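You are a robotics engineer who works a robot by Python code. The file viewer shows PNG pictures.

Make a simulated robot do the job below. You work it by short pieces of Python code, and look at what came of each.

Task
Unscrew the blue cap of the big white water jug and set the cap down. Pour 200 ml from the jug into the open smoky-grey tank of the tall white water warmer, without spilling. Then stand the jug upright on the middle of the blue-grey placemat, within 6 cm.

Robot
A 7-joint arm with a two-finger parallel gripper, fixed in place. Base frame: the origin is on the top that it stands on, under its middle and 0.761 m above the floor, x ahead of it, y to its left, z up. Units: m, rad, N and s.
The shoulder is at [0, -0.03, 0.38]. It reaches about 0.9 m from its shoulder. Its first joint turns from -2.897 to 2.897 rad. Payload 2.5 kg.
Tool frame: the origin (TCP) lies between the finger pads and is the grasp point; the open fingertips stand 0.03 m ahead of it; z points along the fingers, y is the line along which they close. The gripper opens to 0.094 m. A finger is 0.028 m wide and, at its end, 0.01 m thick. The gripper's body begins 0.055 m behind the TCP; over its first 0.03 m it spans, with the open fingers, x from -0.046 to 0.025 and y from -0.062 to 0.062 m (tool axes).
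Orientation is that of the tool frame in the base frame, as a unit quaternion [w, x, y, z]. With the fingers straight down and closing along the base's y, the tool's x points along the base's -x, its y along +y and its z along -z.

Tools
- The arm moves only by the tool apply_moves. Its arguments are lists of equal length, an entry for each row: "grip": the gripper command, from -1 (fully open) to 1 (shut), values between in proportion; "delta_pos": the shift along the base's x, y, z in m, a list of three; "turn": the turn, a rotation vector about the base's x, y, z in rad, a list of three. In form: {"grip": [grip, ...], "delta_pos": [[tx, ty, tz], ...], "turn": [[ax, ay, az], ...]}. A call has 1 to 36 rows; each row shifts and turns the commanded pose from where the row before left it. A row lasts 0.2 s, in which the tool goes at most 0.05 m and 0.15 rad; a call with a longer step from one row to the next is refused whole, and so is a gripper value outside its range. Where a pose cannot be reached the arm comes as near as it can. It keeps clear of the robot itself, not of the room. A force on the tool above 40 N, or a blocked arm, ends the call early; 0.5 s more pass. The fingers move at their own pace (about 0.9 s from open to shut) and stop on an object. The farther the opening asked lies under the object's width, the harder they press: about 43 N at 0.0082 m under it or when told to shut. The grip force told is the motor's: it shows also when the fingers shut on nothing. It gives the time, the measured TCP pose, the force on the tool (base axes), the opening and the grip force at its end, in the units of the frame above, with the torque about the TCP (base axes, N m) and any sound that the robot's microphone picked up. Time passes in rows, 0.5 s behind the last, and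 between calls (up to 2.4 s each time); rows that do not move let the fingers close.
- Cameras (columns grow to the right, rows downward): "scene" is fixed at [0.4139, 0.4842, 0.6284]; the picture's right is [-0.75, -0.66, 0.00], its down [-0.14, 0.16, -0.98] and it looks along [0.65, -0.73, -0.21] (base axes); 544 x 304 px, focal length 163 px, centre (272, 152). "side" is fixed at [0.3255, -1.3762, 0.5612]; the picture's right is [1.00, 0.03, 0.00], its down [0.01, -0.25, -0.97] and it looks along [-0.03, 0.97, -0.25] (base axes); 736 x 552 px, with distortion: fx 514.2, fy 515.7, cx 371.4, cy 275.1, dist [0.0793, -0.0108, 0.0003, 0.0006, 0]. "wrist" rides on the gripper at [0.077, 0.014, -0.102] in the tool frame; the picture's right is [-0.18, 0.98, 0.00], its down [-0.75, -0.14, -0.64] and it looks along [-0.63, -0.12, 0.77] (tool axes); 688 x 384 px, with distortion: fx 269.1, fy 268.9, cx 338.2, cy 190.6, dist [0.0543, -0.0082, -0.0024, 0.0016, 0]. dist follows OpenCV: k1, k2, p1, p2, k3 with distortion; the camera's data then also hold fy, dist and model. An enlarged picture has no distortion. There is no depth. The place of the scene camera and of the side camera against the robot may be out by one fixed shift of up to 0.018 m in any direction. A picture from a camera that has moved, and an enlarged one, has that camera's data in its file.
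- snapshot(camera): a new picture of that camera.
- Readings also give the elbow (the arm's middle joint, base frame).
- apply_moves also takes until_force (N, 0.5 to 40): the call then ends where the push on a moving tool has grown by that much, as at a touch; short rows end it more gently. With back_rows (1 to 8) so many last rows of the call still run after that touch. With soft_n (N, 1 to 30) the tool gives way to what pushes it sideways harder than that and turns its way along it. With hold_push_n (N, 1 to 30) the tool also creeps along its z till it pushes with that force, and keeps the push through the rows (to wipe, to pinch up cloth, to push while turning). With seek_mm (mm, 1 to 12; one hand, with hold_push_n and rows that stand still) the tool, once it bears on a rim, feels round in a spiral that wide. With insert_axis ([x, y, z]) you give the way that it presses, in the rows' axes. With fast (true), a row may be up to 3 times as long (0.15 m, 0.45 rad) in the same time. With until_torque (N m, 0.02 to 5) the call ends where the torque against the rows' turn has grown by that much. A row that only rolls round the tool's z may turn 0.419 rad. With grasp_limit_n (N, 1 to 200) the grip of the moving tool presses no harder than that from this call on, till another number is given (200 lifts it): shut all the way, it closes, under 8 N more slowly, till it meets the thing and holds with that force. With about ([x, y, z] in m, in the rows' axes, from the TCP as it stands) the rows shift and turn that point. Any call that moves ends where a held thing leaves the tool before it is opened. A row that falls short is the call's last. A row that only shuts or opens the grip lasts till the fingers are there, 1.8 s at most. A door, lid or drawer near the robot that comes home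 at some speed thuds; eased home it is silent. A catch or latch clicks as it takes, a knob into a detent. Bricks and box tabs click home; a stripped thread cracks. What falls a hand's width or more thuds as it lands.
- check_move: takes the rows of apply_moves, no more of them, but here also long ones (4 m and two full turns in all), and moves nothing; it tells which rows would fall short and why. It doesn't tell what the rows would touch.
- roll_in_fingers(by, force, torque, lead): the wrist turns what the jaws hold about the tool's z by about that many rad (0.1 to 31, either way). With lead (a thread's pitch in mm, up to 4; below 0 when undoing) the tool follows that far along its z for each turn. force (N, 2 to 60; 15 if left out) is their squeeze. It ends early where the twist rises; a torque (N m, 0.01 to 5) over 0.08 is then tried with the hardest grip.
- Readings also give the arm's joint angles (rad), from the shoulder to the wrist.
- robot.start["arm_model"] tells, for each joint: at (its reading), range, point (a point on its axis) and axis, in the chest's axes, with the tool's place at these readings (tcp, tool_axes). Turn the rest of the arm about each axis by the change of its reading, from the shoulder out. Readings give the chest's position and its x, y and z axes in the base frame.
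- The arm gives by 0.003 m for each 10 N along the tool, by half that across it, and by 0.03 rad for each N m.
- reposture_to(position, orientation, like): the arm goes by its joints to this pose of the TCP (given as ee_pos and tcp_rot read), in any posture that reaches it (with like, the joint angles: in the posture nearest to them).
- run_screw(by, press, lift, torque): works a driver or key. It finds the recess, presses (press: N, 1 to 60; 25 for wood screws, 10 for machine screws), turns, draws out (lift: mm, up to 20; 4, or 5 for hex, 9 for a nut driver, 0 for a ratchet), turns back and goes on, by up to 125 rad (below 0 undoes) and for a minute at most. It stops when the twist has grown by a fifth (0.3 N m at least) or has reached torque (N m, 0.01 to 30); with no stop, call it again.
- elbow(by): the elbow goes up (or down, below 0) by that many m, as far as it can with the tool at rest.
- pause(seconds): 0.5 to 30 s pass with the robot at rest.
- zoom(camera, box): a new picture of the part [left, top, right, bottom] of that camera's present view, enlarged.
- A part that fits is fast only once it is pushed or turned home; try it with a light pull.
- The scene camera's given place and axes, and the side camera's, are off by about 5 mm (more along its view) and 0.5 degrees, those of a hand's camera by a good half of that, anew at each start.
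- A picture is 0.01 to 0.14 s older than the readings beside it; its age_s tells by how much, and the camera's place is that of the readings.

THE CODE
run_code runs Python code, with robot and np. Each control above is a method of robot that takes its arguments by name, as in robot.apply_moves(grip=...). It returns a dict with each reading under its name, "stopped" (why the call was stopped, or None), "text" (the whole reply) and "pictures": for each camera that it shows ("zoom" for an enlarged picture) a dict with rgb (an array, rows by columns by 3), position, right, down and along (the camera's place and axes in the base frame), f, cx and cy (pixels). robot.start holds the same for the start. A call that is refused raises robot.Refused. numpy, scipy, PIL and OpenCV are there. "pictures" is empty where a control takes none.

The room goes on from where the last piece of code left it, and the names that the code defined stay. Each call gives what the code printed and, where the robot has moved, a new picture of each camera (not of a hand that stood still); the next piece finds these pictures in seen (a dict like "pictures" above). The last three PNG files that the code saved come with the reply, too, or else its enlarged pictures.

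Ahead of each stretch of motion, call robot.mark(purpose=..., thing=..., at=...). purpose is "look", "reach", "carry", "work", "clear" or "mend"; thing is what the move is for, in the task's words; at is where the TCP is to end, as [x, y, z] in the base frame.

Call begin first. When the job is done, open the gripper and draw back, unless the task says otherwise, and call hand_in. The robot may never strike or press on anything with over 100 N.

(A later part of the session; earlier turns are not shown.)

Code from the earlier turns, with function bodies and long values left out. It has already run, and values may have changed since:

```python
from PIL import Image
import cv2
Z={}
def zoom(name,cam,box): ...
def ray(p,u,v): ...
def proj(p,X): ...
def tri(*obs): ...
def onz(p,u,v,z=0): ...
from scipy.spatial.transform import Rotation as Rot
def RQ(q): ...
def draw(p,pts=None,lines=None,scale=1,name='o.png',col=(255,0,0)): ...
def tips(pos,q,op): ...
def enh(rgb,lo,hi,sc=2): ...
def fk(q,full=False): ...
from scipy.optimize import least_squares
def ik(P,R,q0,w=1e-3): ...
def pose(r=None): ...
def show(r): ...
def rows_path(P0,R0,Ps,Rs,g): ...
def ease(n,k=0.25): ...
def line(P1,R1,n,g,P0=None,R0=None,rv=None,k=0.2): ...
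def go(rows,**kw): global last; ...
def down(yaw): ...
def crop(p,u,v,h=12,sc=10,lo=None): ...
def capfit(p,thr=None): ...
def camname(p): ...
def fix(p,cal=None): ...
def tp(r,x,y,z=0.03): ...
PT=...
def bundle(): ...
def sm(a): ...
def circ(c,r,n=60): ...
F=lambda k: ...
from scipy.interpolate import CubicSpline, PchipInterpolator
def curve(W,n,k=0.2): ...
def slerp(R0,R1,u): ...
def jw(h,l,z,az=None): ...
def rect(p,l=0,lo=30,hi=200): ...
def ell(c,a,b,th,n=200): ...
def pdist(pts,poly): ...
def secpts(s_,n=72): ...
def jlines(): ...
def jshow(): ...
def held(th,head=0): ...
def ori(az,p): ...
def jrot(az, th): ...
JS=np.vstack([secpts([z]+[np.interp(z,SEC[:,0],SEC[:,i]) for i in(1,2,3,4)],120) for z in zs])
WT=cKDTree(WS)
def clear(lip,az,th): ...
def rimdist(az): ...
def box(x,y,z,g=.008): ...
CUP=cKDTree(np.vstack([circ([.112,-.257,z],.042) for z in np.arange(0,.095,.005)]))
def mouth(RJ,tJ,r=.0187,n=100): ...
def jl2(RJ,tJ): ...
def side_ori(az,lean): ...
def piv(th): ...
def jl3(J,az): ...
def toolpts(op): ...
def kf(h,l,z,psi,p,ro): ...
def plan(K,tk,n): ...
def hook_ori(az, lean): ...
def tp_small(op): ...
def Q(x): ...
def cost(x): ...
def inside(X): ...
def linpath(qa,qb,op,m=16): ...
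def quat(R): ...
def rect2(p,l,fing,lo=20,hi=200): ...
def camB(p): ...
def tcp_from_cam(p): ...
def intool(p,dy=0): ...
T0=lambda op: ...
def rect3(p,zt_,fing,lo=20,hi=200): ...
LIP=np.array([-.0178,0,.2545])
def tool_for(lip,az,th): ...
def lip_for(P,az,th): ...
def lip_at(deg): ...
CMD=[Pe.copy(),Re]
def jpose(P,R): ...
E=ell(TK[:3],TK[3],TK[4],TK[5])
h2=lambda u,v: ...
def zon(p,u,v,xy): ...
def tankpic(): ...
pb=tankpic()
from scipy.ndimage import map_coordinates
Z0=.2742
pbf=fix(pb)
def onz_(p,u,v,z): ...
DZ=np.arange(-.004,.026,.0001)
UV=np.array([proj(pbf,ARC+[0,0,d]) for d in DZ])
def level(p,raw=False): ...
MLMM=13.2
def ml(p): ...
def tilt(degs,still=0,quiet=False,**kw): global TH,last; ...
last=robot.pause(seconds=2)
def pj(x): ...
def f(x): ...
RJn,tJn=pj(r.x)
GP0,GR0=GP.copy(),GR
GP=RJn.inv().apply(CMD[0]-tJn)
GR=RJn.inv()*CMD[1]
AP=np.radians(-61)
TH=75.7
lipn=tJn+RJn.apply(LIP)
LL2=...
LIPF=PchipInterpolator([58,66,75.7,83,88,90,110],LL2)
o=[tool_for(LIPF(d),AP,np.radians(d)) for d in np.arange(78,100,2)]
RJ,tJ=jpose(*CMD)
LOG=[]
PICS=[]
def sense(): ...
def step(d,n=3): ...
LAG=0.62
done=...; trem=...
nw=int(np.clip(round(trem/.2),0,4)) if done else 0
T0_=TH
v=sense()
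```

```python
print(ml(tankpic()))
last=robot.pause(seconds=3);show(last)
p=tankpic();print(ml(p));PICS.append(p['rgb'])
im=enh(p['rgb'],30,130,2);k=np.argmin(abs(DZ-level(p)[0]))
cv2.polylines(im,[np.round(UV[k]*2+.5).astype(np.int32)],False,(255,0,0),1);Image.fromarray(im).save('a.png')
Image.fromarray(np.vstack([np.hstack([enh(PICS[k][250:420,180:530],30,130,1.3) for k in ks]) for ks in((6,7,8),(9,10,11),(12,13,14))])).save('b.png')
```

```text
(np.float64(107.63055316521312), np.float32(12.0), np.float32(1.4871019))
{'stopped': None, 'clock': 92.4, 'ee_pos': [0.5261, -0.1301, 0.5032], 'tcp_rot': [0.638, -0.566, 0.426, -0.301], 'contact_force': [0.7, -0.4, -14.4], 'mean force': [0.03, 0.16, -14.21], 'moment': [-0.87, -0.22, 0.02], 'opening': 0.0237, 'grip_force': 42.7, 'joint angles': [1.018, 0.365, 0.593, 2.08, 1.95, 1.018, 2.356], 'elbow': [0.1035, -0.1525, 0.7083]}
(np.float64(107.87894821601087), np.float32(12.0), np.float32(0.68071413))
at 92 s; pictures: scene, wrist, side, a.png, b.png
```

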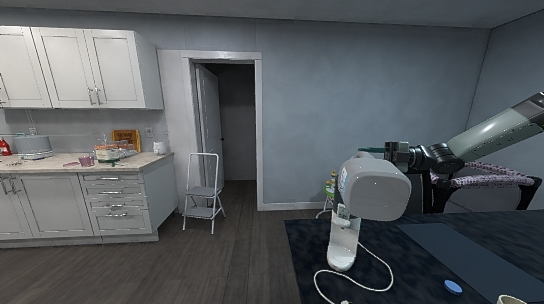

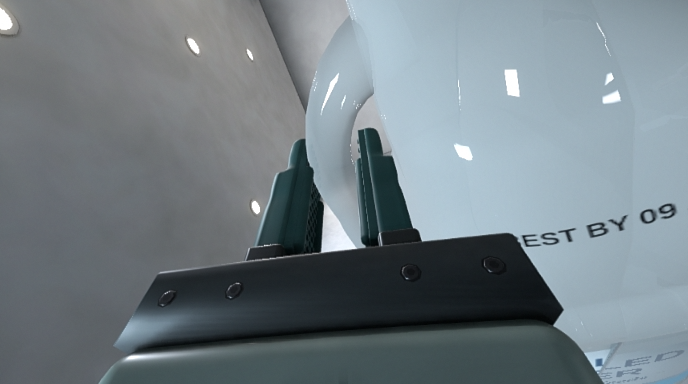

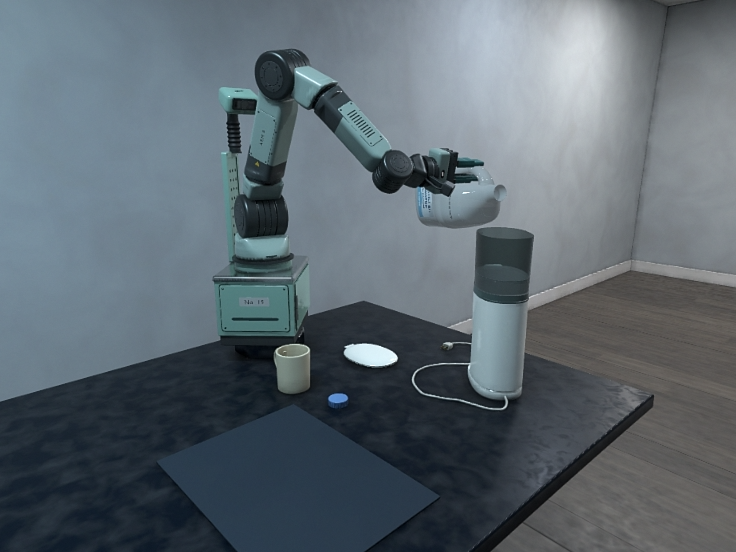

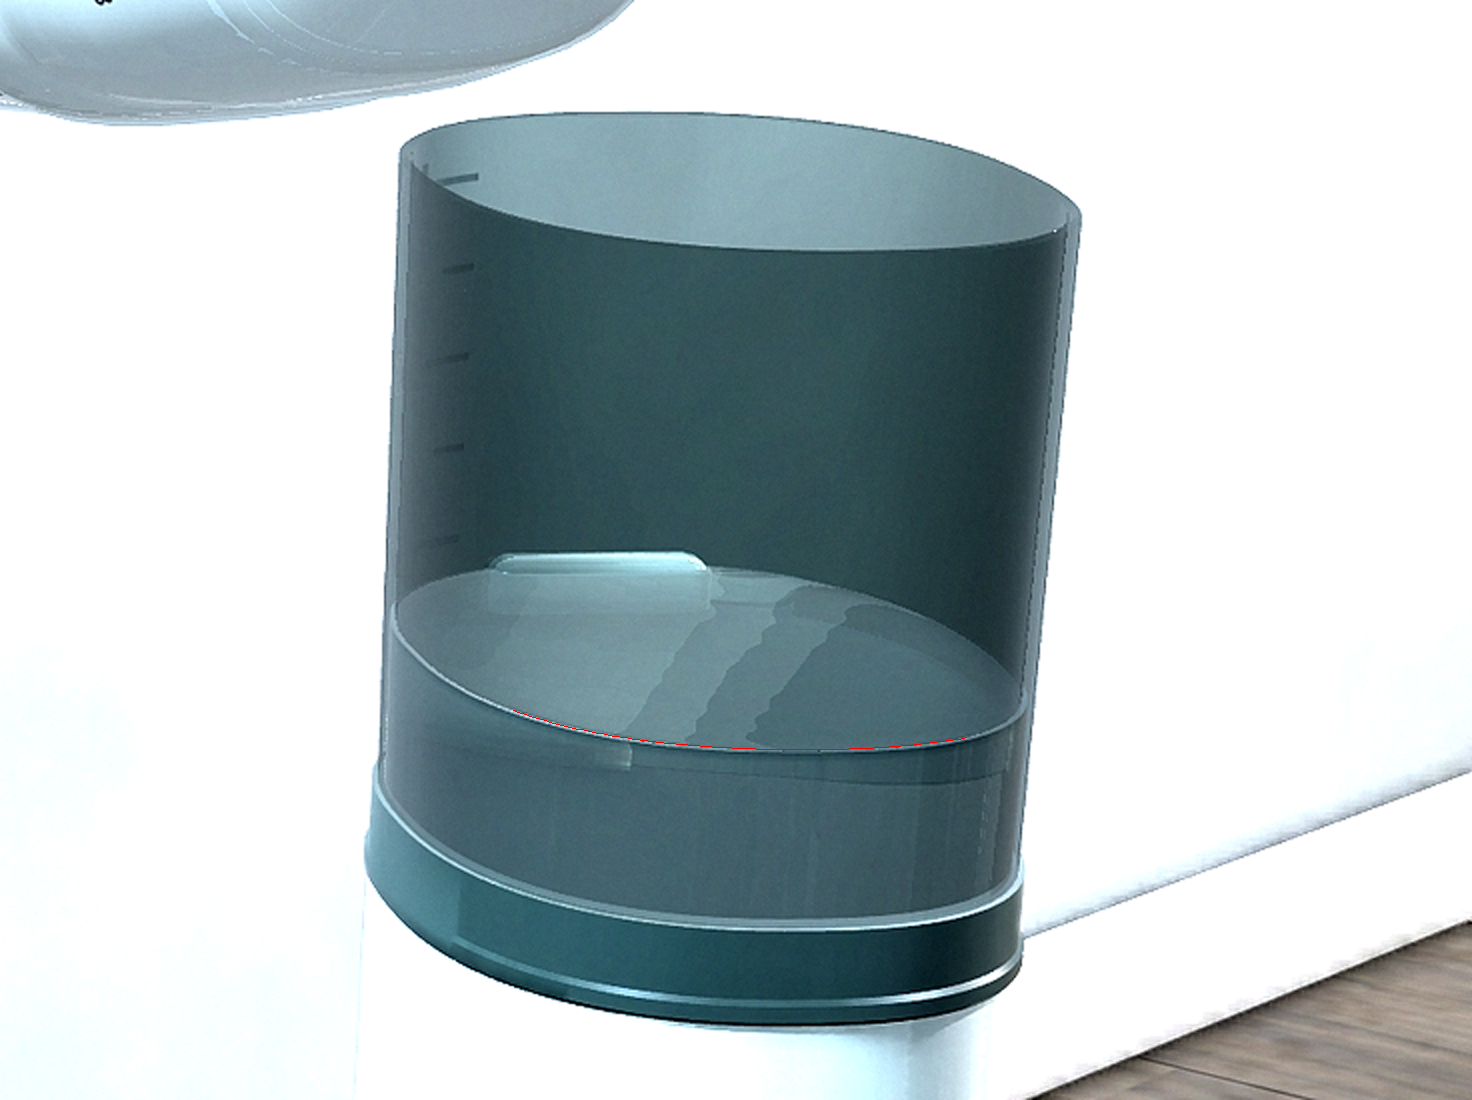

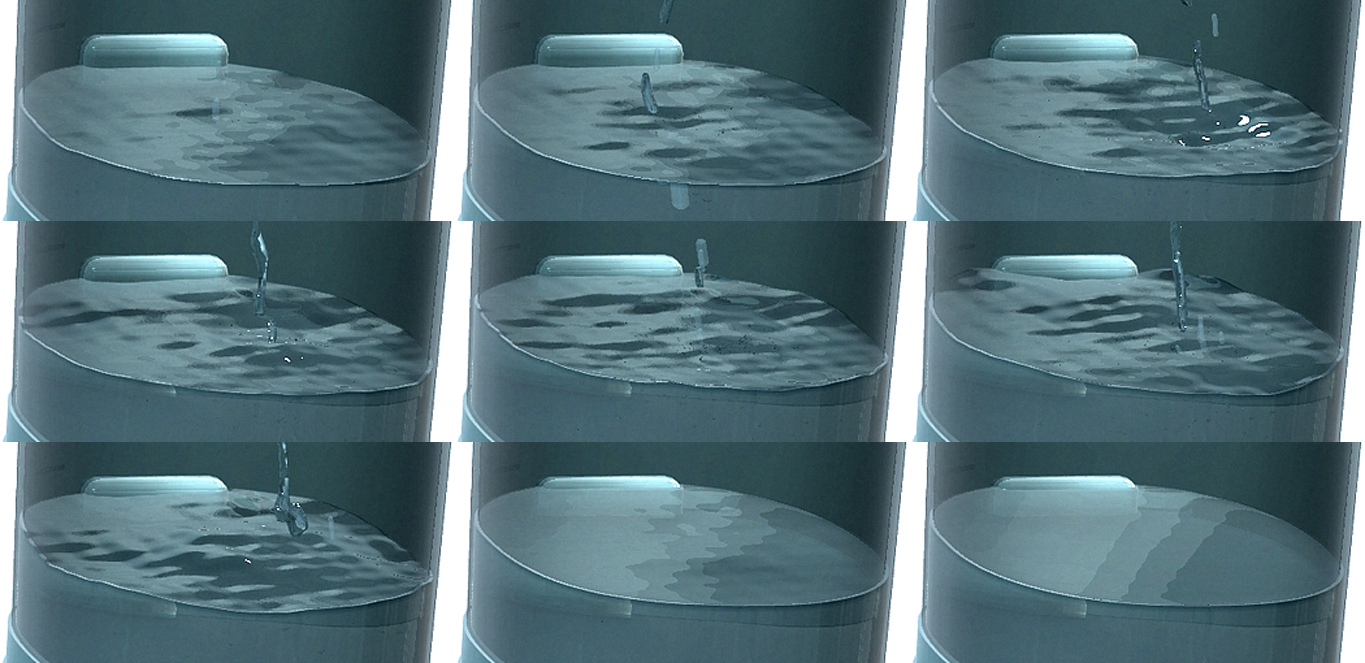

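```python
zoom('chk1','scene',[310,205,420,300]);zoom('chk2','side',[400,290,560,420])
Image.fromarray(enh(Z['chk1']['rgb'],0,170,2)).save('a.png');Image.fromarray(enh(Z['chk2']['rgb'],0,150,1.5)).save('b.png')
g0_=cv2.GaussianBlur(pb['rgb'].astype(np.float32).mean(2),(0,0),.8)
def trace(cols,guess,kind):
    out=[]
    for c,v0 in zip(cols,guess):
        vs=np.arange(v0-5,v0+5,.25);S_=lambda dv:map_coordinates(g0_,[vs+dv,vs*0+c],order=1)
        out.append(vs[(S_(0)-S_(3) if kind=='f' else S_(2)-S_(-2)).argmax()])
    return np.array(out)
cf=np.arange(215,498,3.);vf=trace(cf,np.interp(cf,[215,230,250,280,320,380,440,480,498],[351,363,374,386,394,398,396,390,383]),'f')
cb=np.r_[np.arange(212,238,3.),np.arange(362,498,3.)];vb=trace(cb,np.interp(cb,[212,238,362,400,440,470,498],[314,306,304,311,324,338,355]),'b')
AF=np.array([onz_(pbf,c,v,Z0) for c,v in zip(cf,vf)]);AB=np.array([onz_(pbf,c,v,Z0) for c,v in zip(cb,vb)])
DZ2=np.arange(-.003,.024,.0002)
UF=np.array([proj(pbf,AF+[0,0,d]) for d in DZ2]);UB=np.array([proj(pbf,AB+[0,0,d]) for d in DZ2])
def dp(M,pen=2.5):
    n,m=M.shape;C=M[:,0].copy();bk=[]
    idx=np.arange(n);PEN=pen*np.abs(idx[:,None]-idx[None,:])**1.5
    for j in range(1,m):
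        A=C[None,:]-PEN;b=A.argmax(1);C=A[idx,b]+M[:,j];bk.append(b)
    k=C.argmax();path=[k]
    for b in bk[::-1]: k=b[k];path.append(k)
    return np.array(path[::-1])
def gauge(rgb,guess=None,vis=False):
    g=cv2.GaussianBlur(rgb.astype(np.float32).mean(2),(0,0),.8)
    Sf=lambda dv:map_coordinates(g,[UF[...,1]+dv,UF[...,0]],order=1);Sb=lambda dv:map_coordinates(g,[UB[...,1]+dv,UB[...,0]],order=1)
    Mf=np.clip(Sf(0)-.5*(Sf(3)+Sf(-3)),-3,10)+.5*np.clip(Sf(0)-Sf(3),-3,10);Mb=np.clip(Sb(2)-Sb(-2),-3,14)
    if guess is not None:
        w=-50*(np.abs(DZ2*1e3*MLMM-guess)>55)[:,None];Mf=Mf+w;Mb=Mb+w
    a=dp(Mf);b=np.r_[dp(Mb[:,:9]),dp(Mb[:,9:])]
    f_,b_=DZ2[a].mean(),.3*DZ2[b[:9]].mean()+.7*DZ2[b[9:]].mean()
    out=np.array([(f_+b_)/2,f_,b_])*1e3*MLMM
    if vis:
        im=enh(rgb,30,130,1)
        for U,pa in((UF,a),(UB,b)):
            for j,k in enumerate(pa): im[int(round(U[k,j,1])),int(round(U[k,j,0]))]=(255,0,0)
        return out,cv2.resize(im[250:420,180:530],None,fx=1.3,fy=1.3)
    return out
ims=[];gs=[0,0,0,0,0,10,27,35,55,70,85,95,105,108,108]
for k in range(15):
    o,im=gauge(PICS[k],gs[k],True);ims.append(im);print(k,np.round(LOG[min(k,13)][:3],1),o.round(1))
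Image.fromarray(np.vstack([np.hstack(ims[i:i+3]) for i in(6,9,12)])).save('c.png')
```

```text
chk1 {'position': array([0.4139, 0.4842, 0.6284]), 'right': array([-0.7506, -0.6608,  0.    ]), 'down': array([-0.1413,  0.1605, -0.9769]), 'along': array([ 0.6455, -0.7332, -0.2139]), 'f': np.float64(521.6), 'cx': np.float64(-25.6), 'cy': np.float64(-169.6), 'age_s': np.float64(0.028)} (304, 544, 3)
chk2 {'position': array([ 0.3255, -1.3762,  0.5612]), 'right': array([0.9994, 0.0349, 0.    ]), 'down': array([ 0.0087, -0.2504, -0.9681]), 'along': array([-0.0338,  0.9675, -0.2506]), 'f': np.float64(2197.0), 'cx': np.float64(-91.3), 'cy': np.float64(-62.8), 'age_s': np.float64(0.03)} (550, 736, 3)
0 [72.2 87.9  0.1] [0. 0. 0.]
1 [73.1 88.5  0.1] [0. 0. 0.]
2 [74.2 89.1  0. ] [0. 0. 0.]
3 [75.1 89.7 -0. ] [0. 0. 0.]
4 [76.2 90.3  0.7] [0. 0. 0.]
5 [77.1 90.9  9.7] [6.9 9.5 4.3]
6 [80.  91.2 27.7] [23.  25.9 20.2]
7 [81.1 91.7 30.7] [32.8 32.2 33.3]
8 [82.1 92.1 61.6] [57.  60.4 53.6]
9 [83.1 92.4 74.4] [65.4 70.8 59.9]
10 [84.2 92.5 96.7] [86.  97.  75.1]
11 [85.2 92.7 86.1] [79.4 87.3 71.4]
12 [ 85.9  93.2 286. ] [93.8 95.  92.5]
13 [ 89.4  82.  107.6] [108.  108.5 107.4]
14 [ 89.4  82.  107.6] [108.6 108.2 108.9]
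at 92 s; pictures: a.png, b.png, c.png
```

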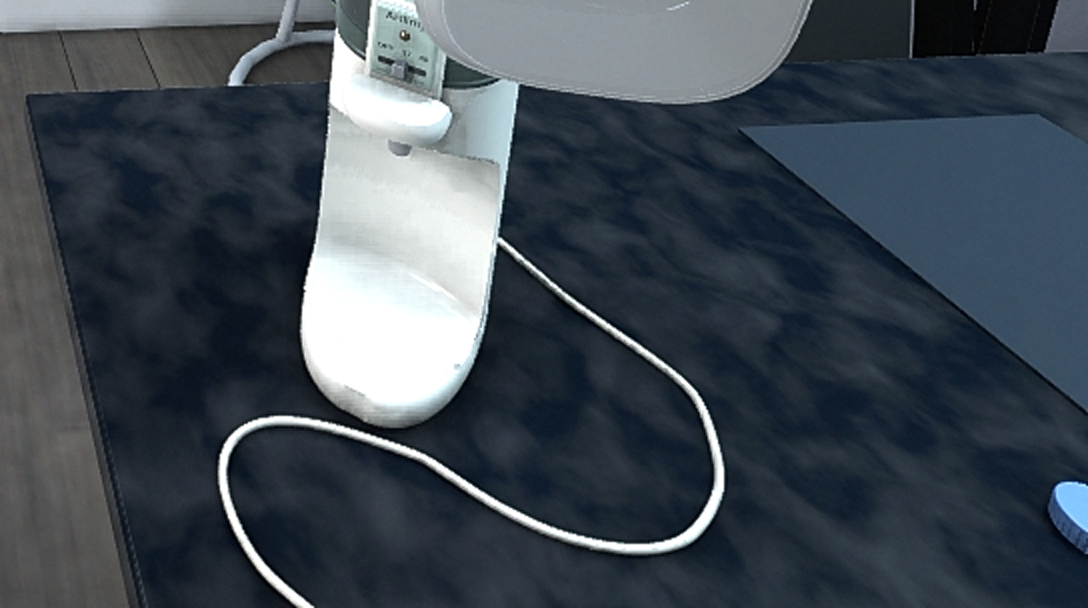

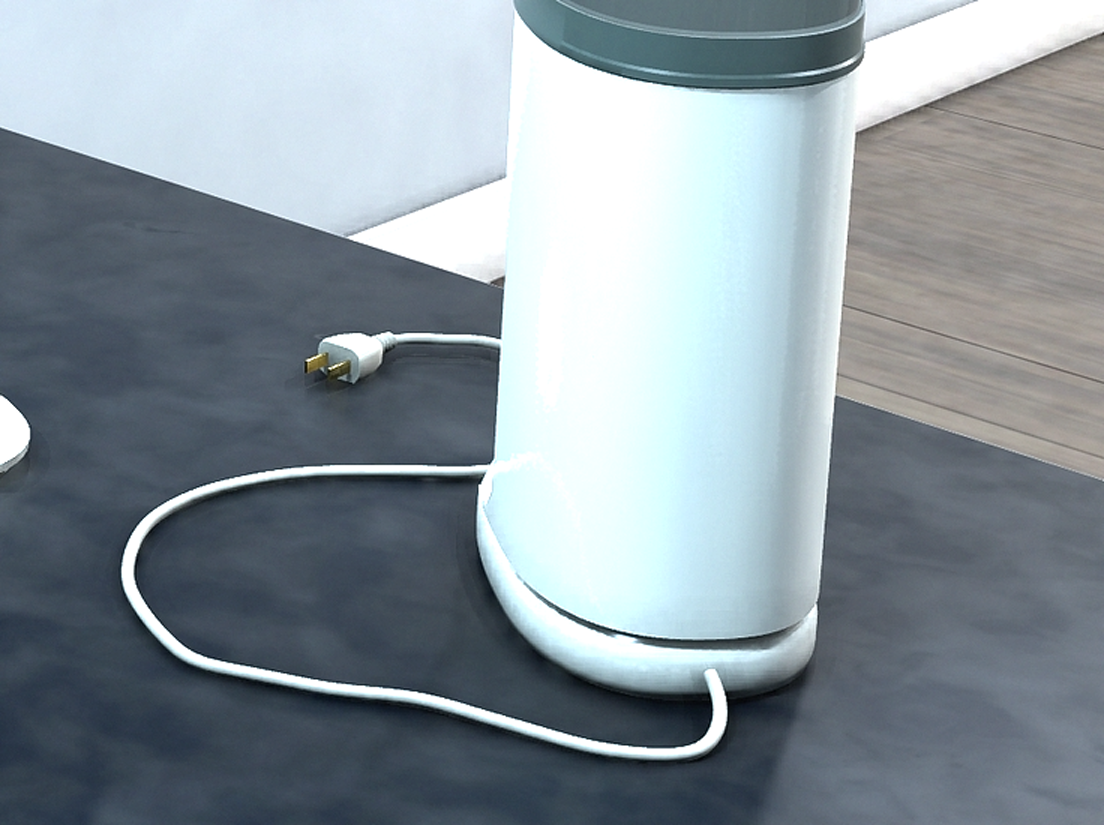

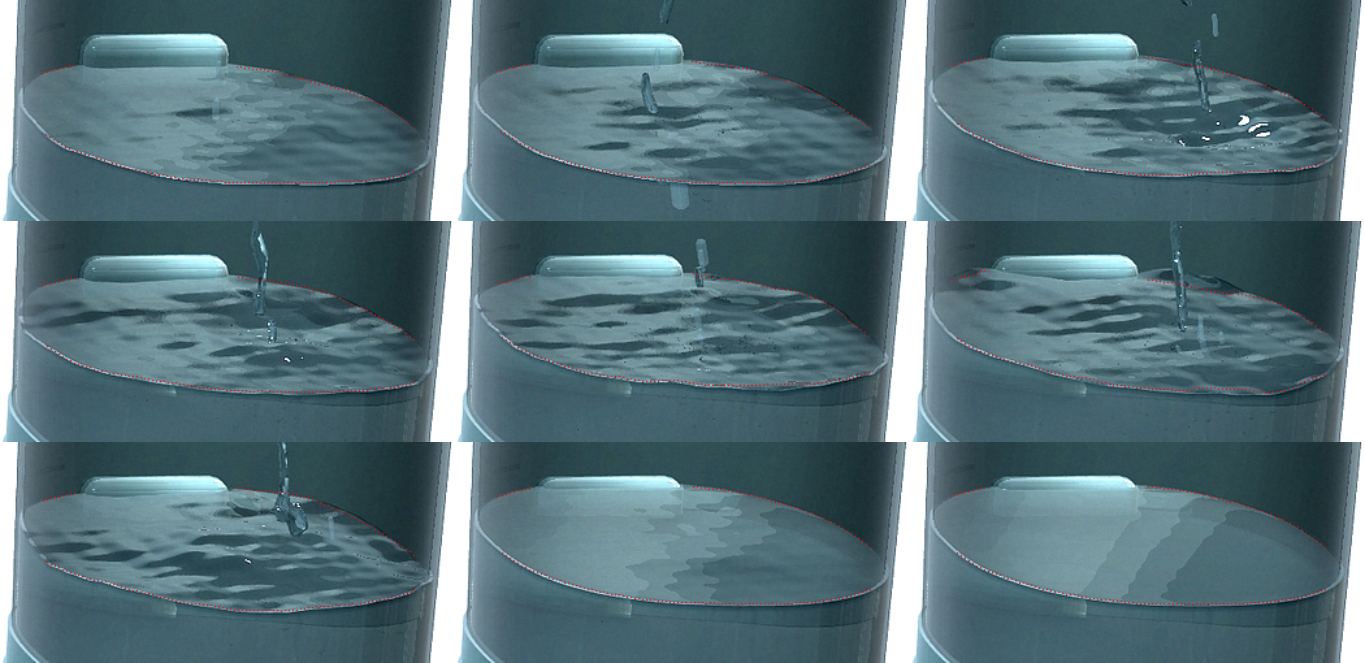

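```python
tt_=[70,70.9,71.9];th_=[85.5,85.5,87.9]
L_=np.array(LOG[:13])
for i in range(1,13):
    n_=2 if i==6 else 3;ts=L_[i-1,0]+.05 if i!=6 else 79.3
    te=min(ts+.2*n_,L_[i,0]-.05);tt_+=[ts,te];th_+=[L_[i-1,1],L_[i,1]]
ts=85.95;tt_+=[ts]+[ts+.2*(k+1) for k in range(7)];th_+=[93.21]+[93.21-a for a in(1.5,3.7,6,8,9.6,10.7,11.2)]
meas=np.array([0,0,0,0,.5,6.9,23,32.8,57,65.4,86,81,93.8])
def sim(x,tt,th,t0,t1,V0=0,dt=.02):
    ts=np.arange(t0,t1,dt);ths=np.interp(ts-.26,tt,th);V=V0;out=[]
    for a in ths:
        h=max((a-x[0])*2.6-V/29,0);V+=dt*x[1]*h**x[2];out.append(V)
    return ts+.15,np.array(out)
def f(x):
    ts,V=sim(x,tt_,th_,70,90);return np.r_[(np.interp(L_[:,0],ts,V)-meas)/np.where(meas<5,1,5),(V[-1]-108)/1.,(x[2]-1.8)/.3]
r=least_squares(f,[89.5,.5,2]);XM=r.x;print(XM,r.fun.round(1))
ts,V=sim(XM,tt_,th_,70,90);print(np.c_[L_[:,0],L_[:,1],np.interp(L_[:,0],ts,V),meas,np.interp(L_[:,0],ts,np.gradient(V,ts))].round(1))
for tg in(93.3,93.6,93.9):
    ts,V=sim(XM,[0,1.6,2.6,20],[82,91,tg,tg],0,16,108);print(tg,np.interp(np.arange(3,16,2),ts,V).round(0),np.interp(np.arange(3,16,2),ts,np.gradient(V,ts)).round(1))
```

```text
[89.3046  0.8283  1.6138] [ 0.   0.   0.   0.   1.4 -0.2  0.4  0.4 -2.2 -1.1 -2.1  1.6  1.   0.2 -0.6]
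[[72.2 87.9  0.   0.   0. ]
 [73.1 88.5  0.   0.   0. ]
 [74.2 89.1  0.   0.   0. ]
 [75.1 89.7  0.   0.   0.4]
 [76.2 90.3  1.9  0.5  3.7]
 [77.1 90.9  5.7  6.9  6.4]
 [80.  91.2 25.  23.   7.4]
 [81.1 91.7 34.6 32.8 10.9]
 [82.1 92.1 45.9 57.  13.7]
 [83.1 92.4 59.7 65.4 14.6]
 [84.2 92.5 75.3 86.  13.9]
 [85.2 92.7 88.8 81.  14.2]
 [85.9 93.2 98.7 93.8 15.1]]
93.3 [115. 144. 167. 184. 199. 210. 220.] [16.5 12.7  9.9  7.9  6.4  5.3  4.4]
93.6 [117. 151. 177. 197. 213. 226. 237.] [19.7 14.8 11.4  9.   7.2  5.9  4.9]
93.9 [118. 158. 187. 210. 228. 243. 254.] [23.  17.  12.9 10.1  8.   6.5  5.3]
at 92 s; pictures: none, as the robot has not moved
```

```python
robot.mark(purpose='work',thing='water jug (pour into the tank)',at=[float(a) for a in tool_for(LIPF(93.5),AP,np.radians(93.5))[0]])
seq=list(PchipInterpolator([0,1,7,11,17],[TH,TH+.5,89.5,91.9,93.5])(np.arange(1,18)))
r=tilt(seq,quiet=True);te=last['clock']-.3;t0=te-3.4
TT=[t0]+[t0+.2*(k+1) for k in range(17)];TS=[82.]+seq;M=[];BK=np.array([1.5,3.7,6,8,9.6,10.7,11.2])
def fitm():
    m=np.array(M)
    def f(x):
        ts,V=sim([x[0],XM[1]*np.exp(x[1]),XM[2]],TT,TS,t0,m[-1,0]+1,108,.04);return np.r_[(np.interp(m[:,0],ts,V)-m[:,1])/7,(x[0]-XM[0])/.25,x[1]/.2]
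    x=least_squares(f,[XM[0],0],loss='soft_l1').x;return [x[0],XM[1]*np.exp(x[1]),XM[2]]
X=list(XM)
for it in range(45):
    t=last['clock'];ts,V=sim(X,TT,TS,t0,t+1,108,.04);gs_=np.interp(t,ts,V)
    for j in range(2):
        p=tankpic();o=gauge(p['rgb'],gs_);M.append((t+.04*j,o[0]))
    PICS.append(p['rgb']);X=fitm()
    fin=[sim(X,TT+[t+.12+.2*w]+list(t+.12+.2*w+.2*np.arange(1,8)),TS+[93.5]+list(93.5-BK),t0,t+4,108,.04)[1][-1] for w in range(4)]
    print(round(t,1),np.round([M[-2][1],M[-1][1],gs_,fin[0]],1),np.round(X[:2],2),last.get('mean force'))
    if fin[3]>=199 or last['stopped']: break
    last=robot.pause(seconds=.5)
nw=int(np.argmin(np.abs(np.array(fin)-199)))
r=tilt([93.5]*nw+list(93.5-BK),still=12)
p=tankpic();print('final',ml(p),gauge(p['rgb'],200))
Image.fromarray(np.hstack([enh(q_[:,150:600],30,130,1) for q_ in(PICS[-6],PICS[-1],p['rgb'])])).save('b.png')
```

```text
96.2 [123.4 114.8 122.2 131.5] [89.35  0.8 ] None
96.8 [136.8 128.2 131.  140.9] [89.34  0.81] [-0.06, -0.14, -14.25]
97.5 [139.4 146.4 142.  150.9] [89.33  0.81] [0.09, -0.26, -13.9]
98.1 [151.1 158.6 150.6 160.3] [89.3   0.83] [-0.3, -0.43, -13.88]
98.7 [144.9 152.  160.1 163.5] [89.36  0.79] [-0.36, 0.01, -13.74]
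99.4 [167.1 164.3 164.5 171.4] [89.35  0.8 ] [0.03, 0.33, -13.85]
100.0 [169.3 174.7 171.3 177.5] [89.35  0.8 ] [-0.06, -0.34, -13.49]
100.7 [182.5 180.3 178.4 184.7] [89.34  0.8 ] [0.05, -0.01, -13.32]
101.3 [186.2 181.9 184.7 189.7] [89.34  0.8 ] [0.49, 0.14, -13.75]
101.9 [194.4 195.  189.7 195.5] [89.32  0.8 ] [-0.1, 0.22, -13.46]
{'stopped': None, 'clock': 106.3, 'ee_pos': [0.5264, -0.1295, 0.5039], 'tcp_rot': [0.638, -0.567, 0.428, -0.297], 'contact_force': [0.3, -0.4, -13.1], 'mean force': [-0.06, 0.13, -13.42], 'moment': [-0.82, -0.22, 0.0], 'opening': 0.0237, 'grip_force': 42.4, 'joint angles': [1.012, 0.36, 0.588, 2.08, 1.948, 1.016, 2.368], 'elbow': [0.1003, -0.1495, 0.711], "joints allow a turn about the tool's z of": [0.698, -5.411]}
final (np.float64(196.65296806586483), np.float32(12.0), np.float32(1.0716108)) [197.5276 197.0552 198.    ]
at 106 s; pictures: scene, wrist, side, b.png
```

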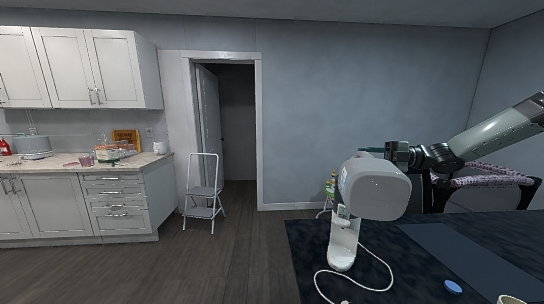

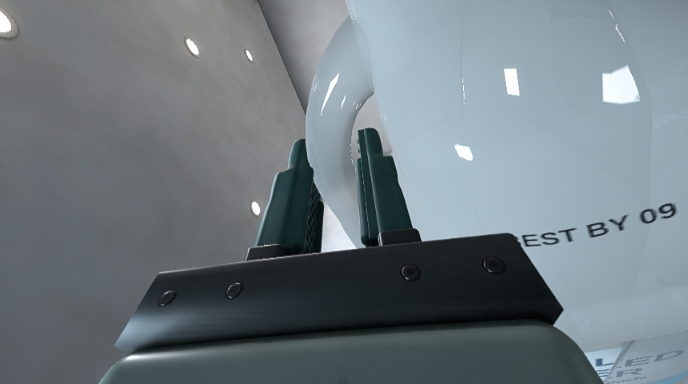

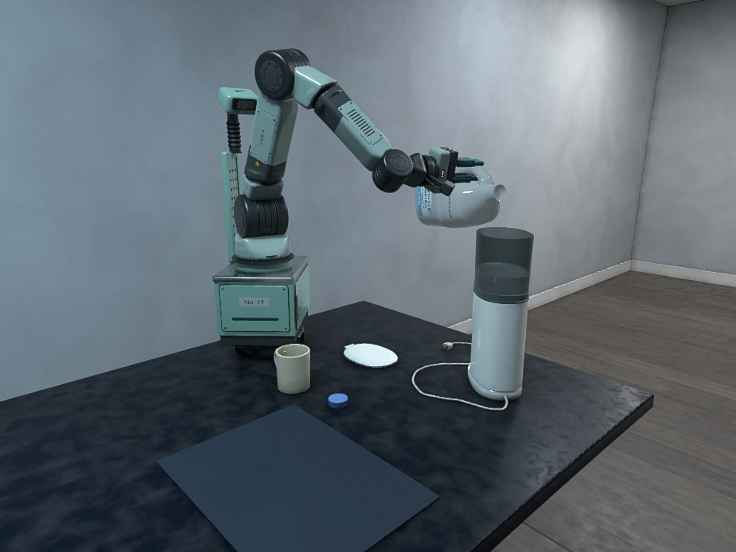

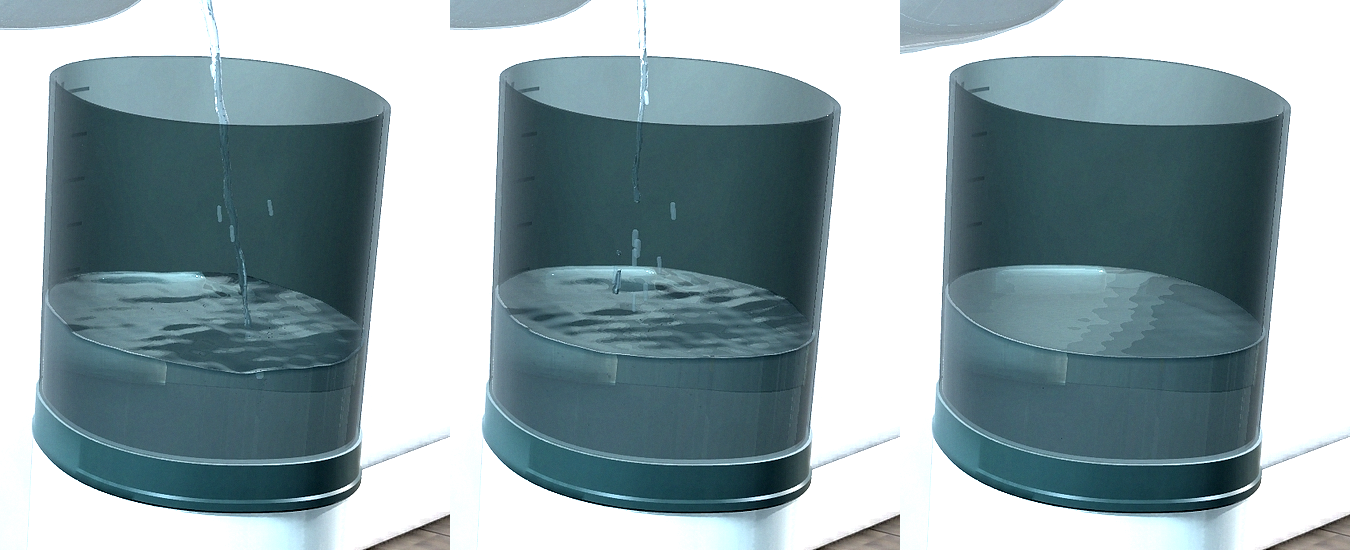

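```python
MAT=np.mean([PT['m%d'%i] for i in(1,2,3,4)],0);print(MAT)
AM_=np.radians(-88)
RJm=jrot(AM_,0);Pm=np.array([MAT[0],MAT[1],.003])+RJm.apply(GP0);Pab=Pm+[0,0,.035];print(Pm)
n=36
Ps,u=curve([CMD[0],[.49,-.118,.525],[.425,-.135,.505],[.36,-.20,.43],[.285,-.33,.32],[.20,-.47,.235],Pab],n,.2)
ths=np.radians(TH)*PchipInterpolator([0,.08,.2,.4,.7,1],[1,.84,.62,.3,.03,0])(u);azs=AP+(AM_-AP)*sm((u-.15)/.8)
w=sm((u-.3)/.5);dG=(GR.inv()*GR0).as_rotvec()
Rs=[jrot(a,t)*GR*Rot.from_rotvec(dG*.5*b) for a,t,b in zip(azs,ths,w)]
rows=rows_path(*CMD,Ps,Rs,1)
q=np.array(last['joint angles'])
for P,R,t in list(zip(Ps,Rs,ths)):
    cl=[];
    for gp,gr in((GP,GR),(GP0,GR0)):
        RJ=R*gr.inv();X=P+RJ.apply(JS-gp);cl+=[WT.query(X)[0].min(),X[:,2].min(),CUP.query(X)[0].min()]
    q,e=ik(P,R,q);X=P+R.apply(toolpts(.024))
    print(P.round(3),round(np.degrees(t)),np.round(cl,3),round(CUP.query(X)[0].min(),3),q.round(2),round(e,4))
print(np.linalg.norm(rows['delta_pos'],axis=1).max(),np.linalg.norm(rows['turn'],axis=1).max(),robot.check_move(**rows)['text'])
```

```text
[ 0.1703 -0.5958  0.002 ]
[ 0.1519 -0.5362  0.169 ]
[ 0.523 -0.129  0.506] 82 [0.016 0.354 0.435 0.023 0.368 0.443] 0.392 [1.02 0.35 0.59 2.08 1.95 1.02 2.37] 0.0
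[ 0.519 -0.127  0.51 ] 80 [0.02  0.355 0.434 0.028 0.369 0.442] 0.395 [1.02 0.33 0.59 2.1  1.95 1.03 2.35] 0.0
[ 0.512 -0.123  0.516] 78 [0.028 0.356 0.431 0.034 0.37  0.442] 0.399 [1.03 0.3  0.59 2.12 1.95 1.04 2.33] 0.0
[ 0.502 -0.12   0.522] 75 [0.036 0.356 0.426 0.04  0.369 0.438] 0.401 [1.04 0.26 0.58 2.14 1.95 1.06 2.29] 0.0
[ 0.489 -0.118  0.525] 72 [0.042 0.352 0.415 0.044 0.363 0.427] 0.399 [1.06 0.22 0.58 2.18 1.95 1.09 2.24] 0.0
[ 0.471 -0.12   0.523] 67 [0.045 0.342 0.396 0.046 0.352 0.407] 0.389 [1.08 0.19 0.56 2.23 1.94 1.13 2.16] 0.0
[ 0.449 -0.126  0.516] 62 [0.046 0.328 0.369 0.047 0.336 0.379] 0.374 [1.11 0.16 0.53 2.29 1.91 1.19 2.06] 0.0
[ 0.428 -0.134  0.507] 57 [0.047 0.312 0.341 0.049 0.319 0.35 ] 0.358 [1.15 0.15 0.5  2.34 1.88 1.25 1.95] 0.0
[ 0.412 -0.142  0.496] 52 [0.047 0.296 0.316 0.05  0.302 0.323] 0.343 [1.18 0.16 0.48 2.37 1.85 1.29 1.83] 0.0
[ 0.398 -0.154  0.482] 47 [0.047 0.278 0.291 0.05  0.282 0.296] 0.325 [1.21 0.19 0.45 2.4  1.81 1.33 1.7 ] 0.0
[ 0.385 -0.168  0.466] 42 [0.049 0.259 0.267 0.053 0.261 0.269] 0.307 [1.23 0.23 0.42 2.42 1.78 1.36 1.56] 0.0
[ 0.373 -0.182  0.449] 38 [0.056 0.242 0.244 0.059 0.242 0.245] 0.288 [1.26 0.28 0.39 2.43 1.75 1.38 1.42] 0.0
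[ 0.362 -0.197  0.433] 33 [0.066 0.226 0.225 0.068 0.225 0.223] 0.271 [1.28 0.33 0.36 2.43 1.72 1.4  1.29] 0.0
[ 0.351 -0.212  0.418] 29 [0.077 0.214 0.208 0.079 0.21  0.205] 0.256 [1.31 0.38 0.33 2.43 1.69 1.41 1.17] 0.0
[ 0.341 -0.227  0.404] 25 [0.088 0.201 0.193 0.089 0.197 0.189] 0.241 [1.33 0.43 0.3  2.43 1.66 1.43 1.06] 0.0
[ 0.332 -0.243  0.389] 22 [0.101 0.19  0.179 0.101 0.184 0.174] 0.228 [1.36 0.48 0.27 2.41 1.64 1.44 0.96] 0.0
[ 0.323 -0.26   0.375] 18 [0.115 0.18  0.165 0.115 0.172 0.162] 0.216 [1.38 0.53 0.25 2.4  1.62 1.44 0.87] 0.0
[ 0.314 -0.277  0.361] 15 [0.131 0.17  0.151 0.129 0.161 0.149] 0.206 [1.4  0.58 0.22 2.37 1.6  1.45 0.78] 0.0
[ 0.305 -0.294  0.347] 12 [0.146 0.162 0.14  0.144 0.152 0.136] 0.197 [1.42 0.63 0.2  2.34 1.59 1.46 0.7 ] 0.0
[ 0.296 -0.311  0.334] 9 [0.161 0.154 0.132 0.159 0.143 0.126] 0.191 [1.44 0.67 0.18 2.31 1.58 1.47 0.63] 0.0
[ 0.286 -0.329  0.321] 7 [0.177 0.146 0.127 0.175 0.134 0.12 ] 0.186 [1.46 0.72 0.16 2.28 1.57 1.48 0.58] 0.0
[ 0.276 -0.346  0.309] 5 [0.195 0.139 0.124 0.191 0.126 0.116] 0.18 [1.49 0.76 0.14 2.24 1.56 1.49 0.53] 0.0
[ 0.265 -0.364  0.297] 3 [0.213 0.13  0.124 0.209 0.117 0.114] 0.174 [1.51 0.8  0.12 2.2  1.55 1.49 0.5 ] 0.0
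[ 0.255 -0.382  0.286] 2 [0.232 0.12  0.127 0.227 0.108 0.116] 0.167 [1.53 0.84 0.11 2.15 1.54 1.5  0.49] 0.0
[ 0.244 -0.4    0.274] 2 [0.251 0.109 0.133 0.246 0.098 0.12 ] 0.16 [1.55 0.88 0.09 2.1  1.53 1.51 0.49] 0.0
[ 0.233 -0.418  0.264] 1 [0.271 0.098 0.141 0.266 0.088 0.128] 0.155 [1.57 0.91 0.08 2.05 1.53 1.52 0.5 ] 0.0
[ 0.222 -0.436  0.253] 1 [0.291 0.088 0.152 0.285 0.079 0.138] 0.154 [1.59 0.95 0.07 1.99 1.52 1.53 0.51] 0.0
[ 0.211 -0.454  0.243] 1 [0.311 0.078 0.165 0.306 0.069 0.15 ] 0.155 [1.6  0.99 0.06 1.93 1.51 1.55 0.53] 0.0
[ 0.199 -0.472  0.234] 0 [0.332 0.068 0.178 0.326 0.06  0.164] 0.161 [1.62 1.03 0.04 1.86 1.5  1.56 0.55] 0.0
[ 0.187 -0.489  0.226] 0 [0.351 0.06  0.192 0.346 0.052 0.178] 0.169 [1.64 1.07 0.03 1.79 1.49 1.57 0.58] 0.0
[ 0.177 -0.503  0.219] 0 [0.368 0.053 0.203 0.363 0.046 0.189] 0.178 [1.65 1.1  0.03 1.72 1.47 1.59 0.61] 0.0
[ 0.168 -0.514  0.214] 0 [0.382 0.048 0.213 0.377 0.041 0.2  ] 0.187 [1.66 1.13 0.02 1.67 1.46 1.6  0.64] 0.0
[ 0.162 -0.524  0.209] 0 [0.393 0.044 0.221 0.388 0.037 0.208] 0.194 [1.67 1.15 0.01 1.62 1.46 1.61 0.66] 0.0
[ 0.156 -0.53   0.207] 0 [0.401 0.041 0.227 0.396 0.034 0.214] 0.2 [1.67 1.16 0.01 1.59 1.45 1.62 0.68] 0.0
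[ 0.153 -0.534  0.205] 0 [0.406 0.039 0.231 0.401 0.032 0.218] 0.204 [1.68 1.17 0.01 1.56 1.45 1.62 0.69] 0.0
[ 0.152 -0.536  0.204] 0 [0.409 0.038 0.232 0.403 0.031 0.219] 0.206 [1.68 1.18 0.01 1.56 1.45 1.63 0.69] 0.0
0.025219409671143025 0.09050873971076724 every row is in reach
at 106 s; pictures: scene, wrist, side
```

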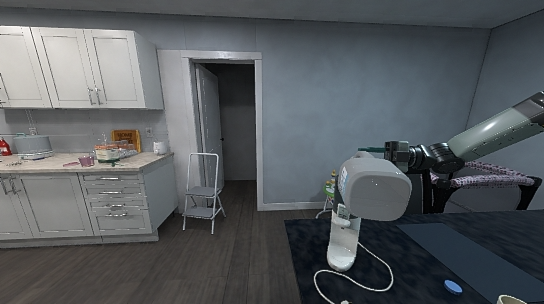

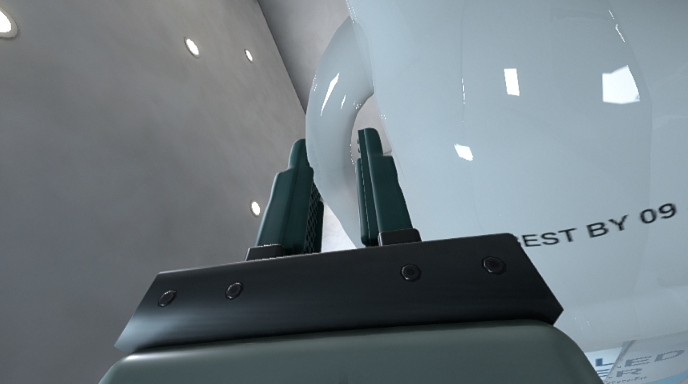

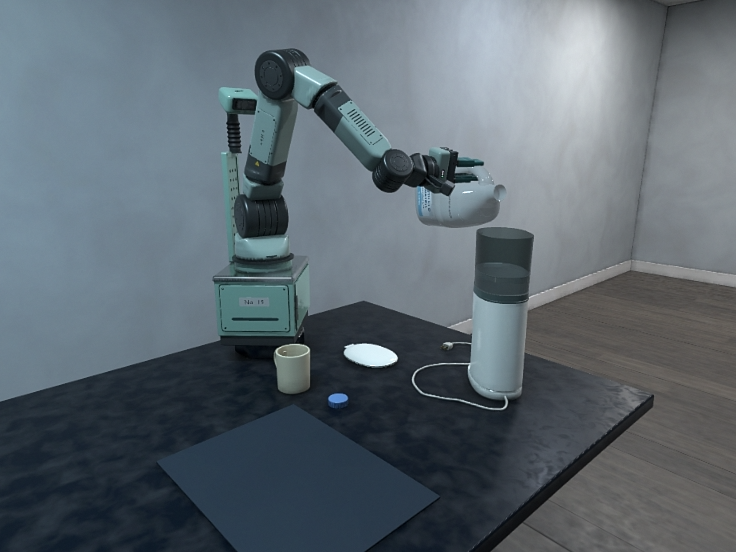

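```python
robot.mark(purpose='carry',thing='water jug',at=[float(a) for a in Pm])
r=go(rows);CMD=[Ps[-1].copy(),Rs[-1]]
zoom('side_e','side',[170,260,380,520]);zoom('scene_e','scene',[420,190,520,290]);zoom('wrist_e','wrist',[250,0,600,300])
RJa=CMD[1]*GR0.inv();tJa=CMD[0]-RJa.apply(GP0)
draw(F('side_e'),lines=[jl2(RJa,tJa)[i] for i in(0,1,9)],scale=2,name='a.png');draw(F('scene_e'),lines=[jl2(RJa,tJa)[i] for i in(0,1,9)],scale=2.5,name='b.png')
Image.fromarray(np.hstack([enh(Z[k]['rgb'],20,200,1) for k in('wrist_ref2','wrist_e')])).save('c.png')
```

```text
{'stopped': None, 'clock': 114.0, 'ee_pos': [0.1508, -0.5346, 0.2035], 'tcp_rot': [-0.114, 0.698, -0.093, 0.701], 'contact_force': [-0.3, 0.4, -13.5], 'moment': [0.74, 0.24, 0.01], 'opening': 0.023, 'grip_force': 42.9, 'joint angles': [1.689, 1.176, 0.019, 1.562, 1.44, 1.618, 0.695], 'elbow': [-0.0389, -0.3813, 0.486], "joints allow a turn about the tool's z of": [2.269, -3.665]}
side_e {'position': array([ 0.3255, -1.3762,  0.5612]), 'right': array([0.9994, 0.0349, 0.    ]), 'down': array([ 0.0087, -0.2504, -0.9681]), 'along': array([-0.0338,  0.9675, -0.2506]), 'f': np.float64(1109.4), 'cx': np.float64(573.5), 'cy': np.float64(32.4), 'age_s': np.float64(0.035)} (550, 736, 3)
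scene_e {'position': array([0.4139, 0.4842, 0.6284]), 'right': array([-0.7506, -0.6608,  0.    ]), 'down': array([-0.1413,  0.1605, -0.9769]), 'along': array([ 0.6455, -0.7332, -0.2139]), 'f': np.float64(495.5), 'cx': np.float64(-282.9), 'cy': np.float64(-115.5), 'age_s': np.float64(0.033)} (304, 544, 3)
wrist_e {'position': array([ 0.0502, -0.5747,  0.2737]), 'right': array([ 0.0283, -0.8876, -0.4596]), 'down': array([-0.6464,  0.3345, -0.6857]), 'along': array([ 0.7624,  0.3166, -0.5644]), 'f': np.float64(350.8), 'cx': np.float64(238.7), 'cy': np.float64(240.7), 'age_s': np.float64(0.038)} (382, 688, 3)
at 114 s; pictures: scene, wrist, side, a.png, b.png, c.png
```

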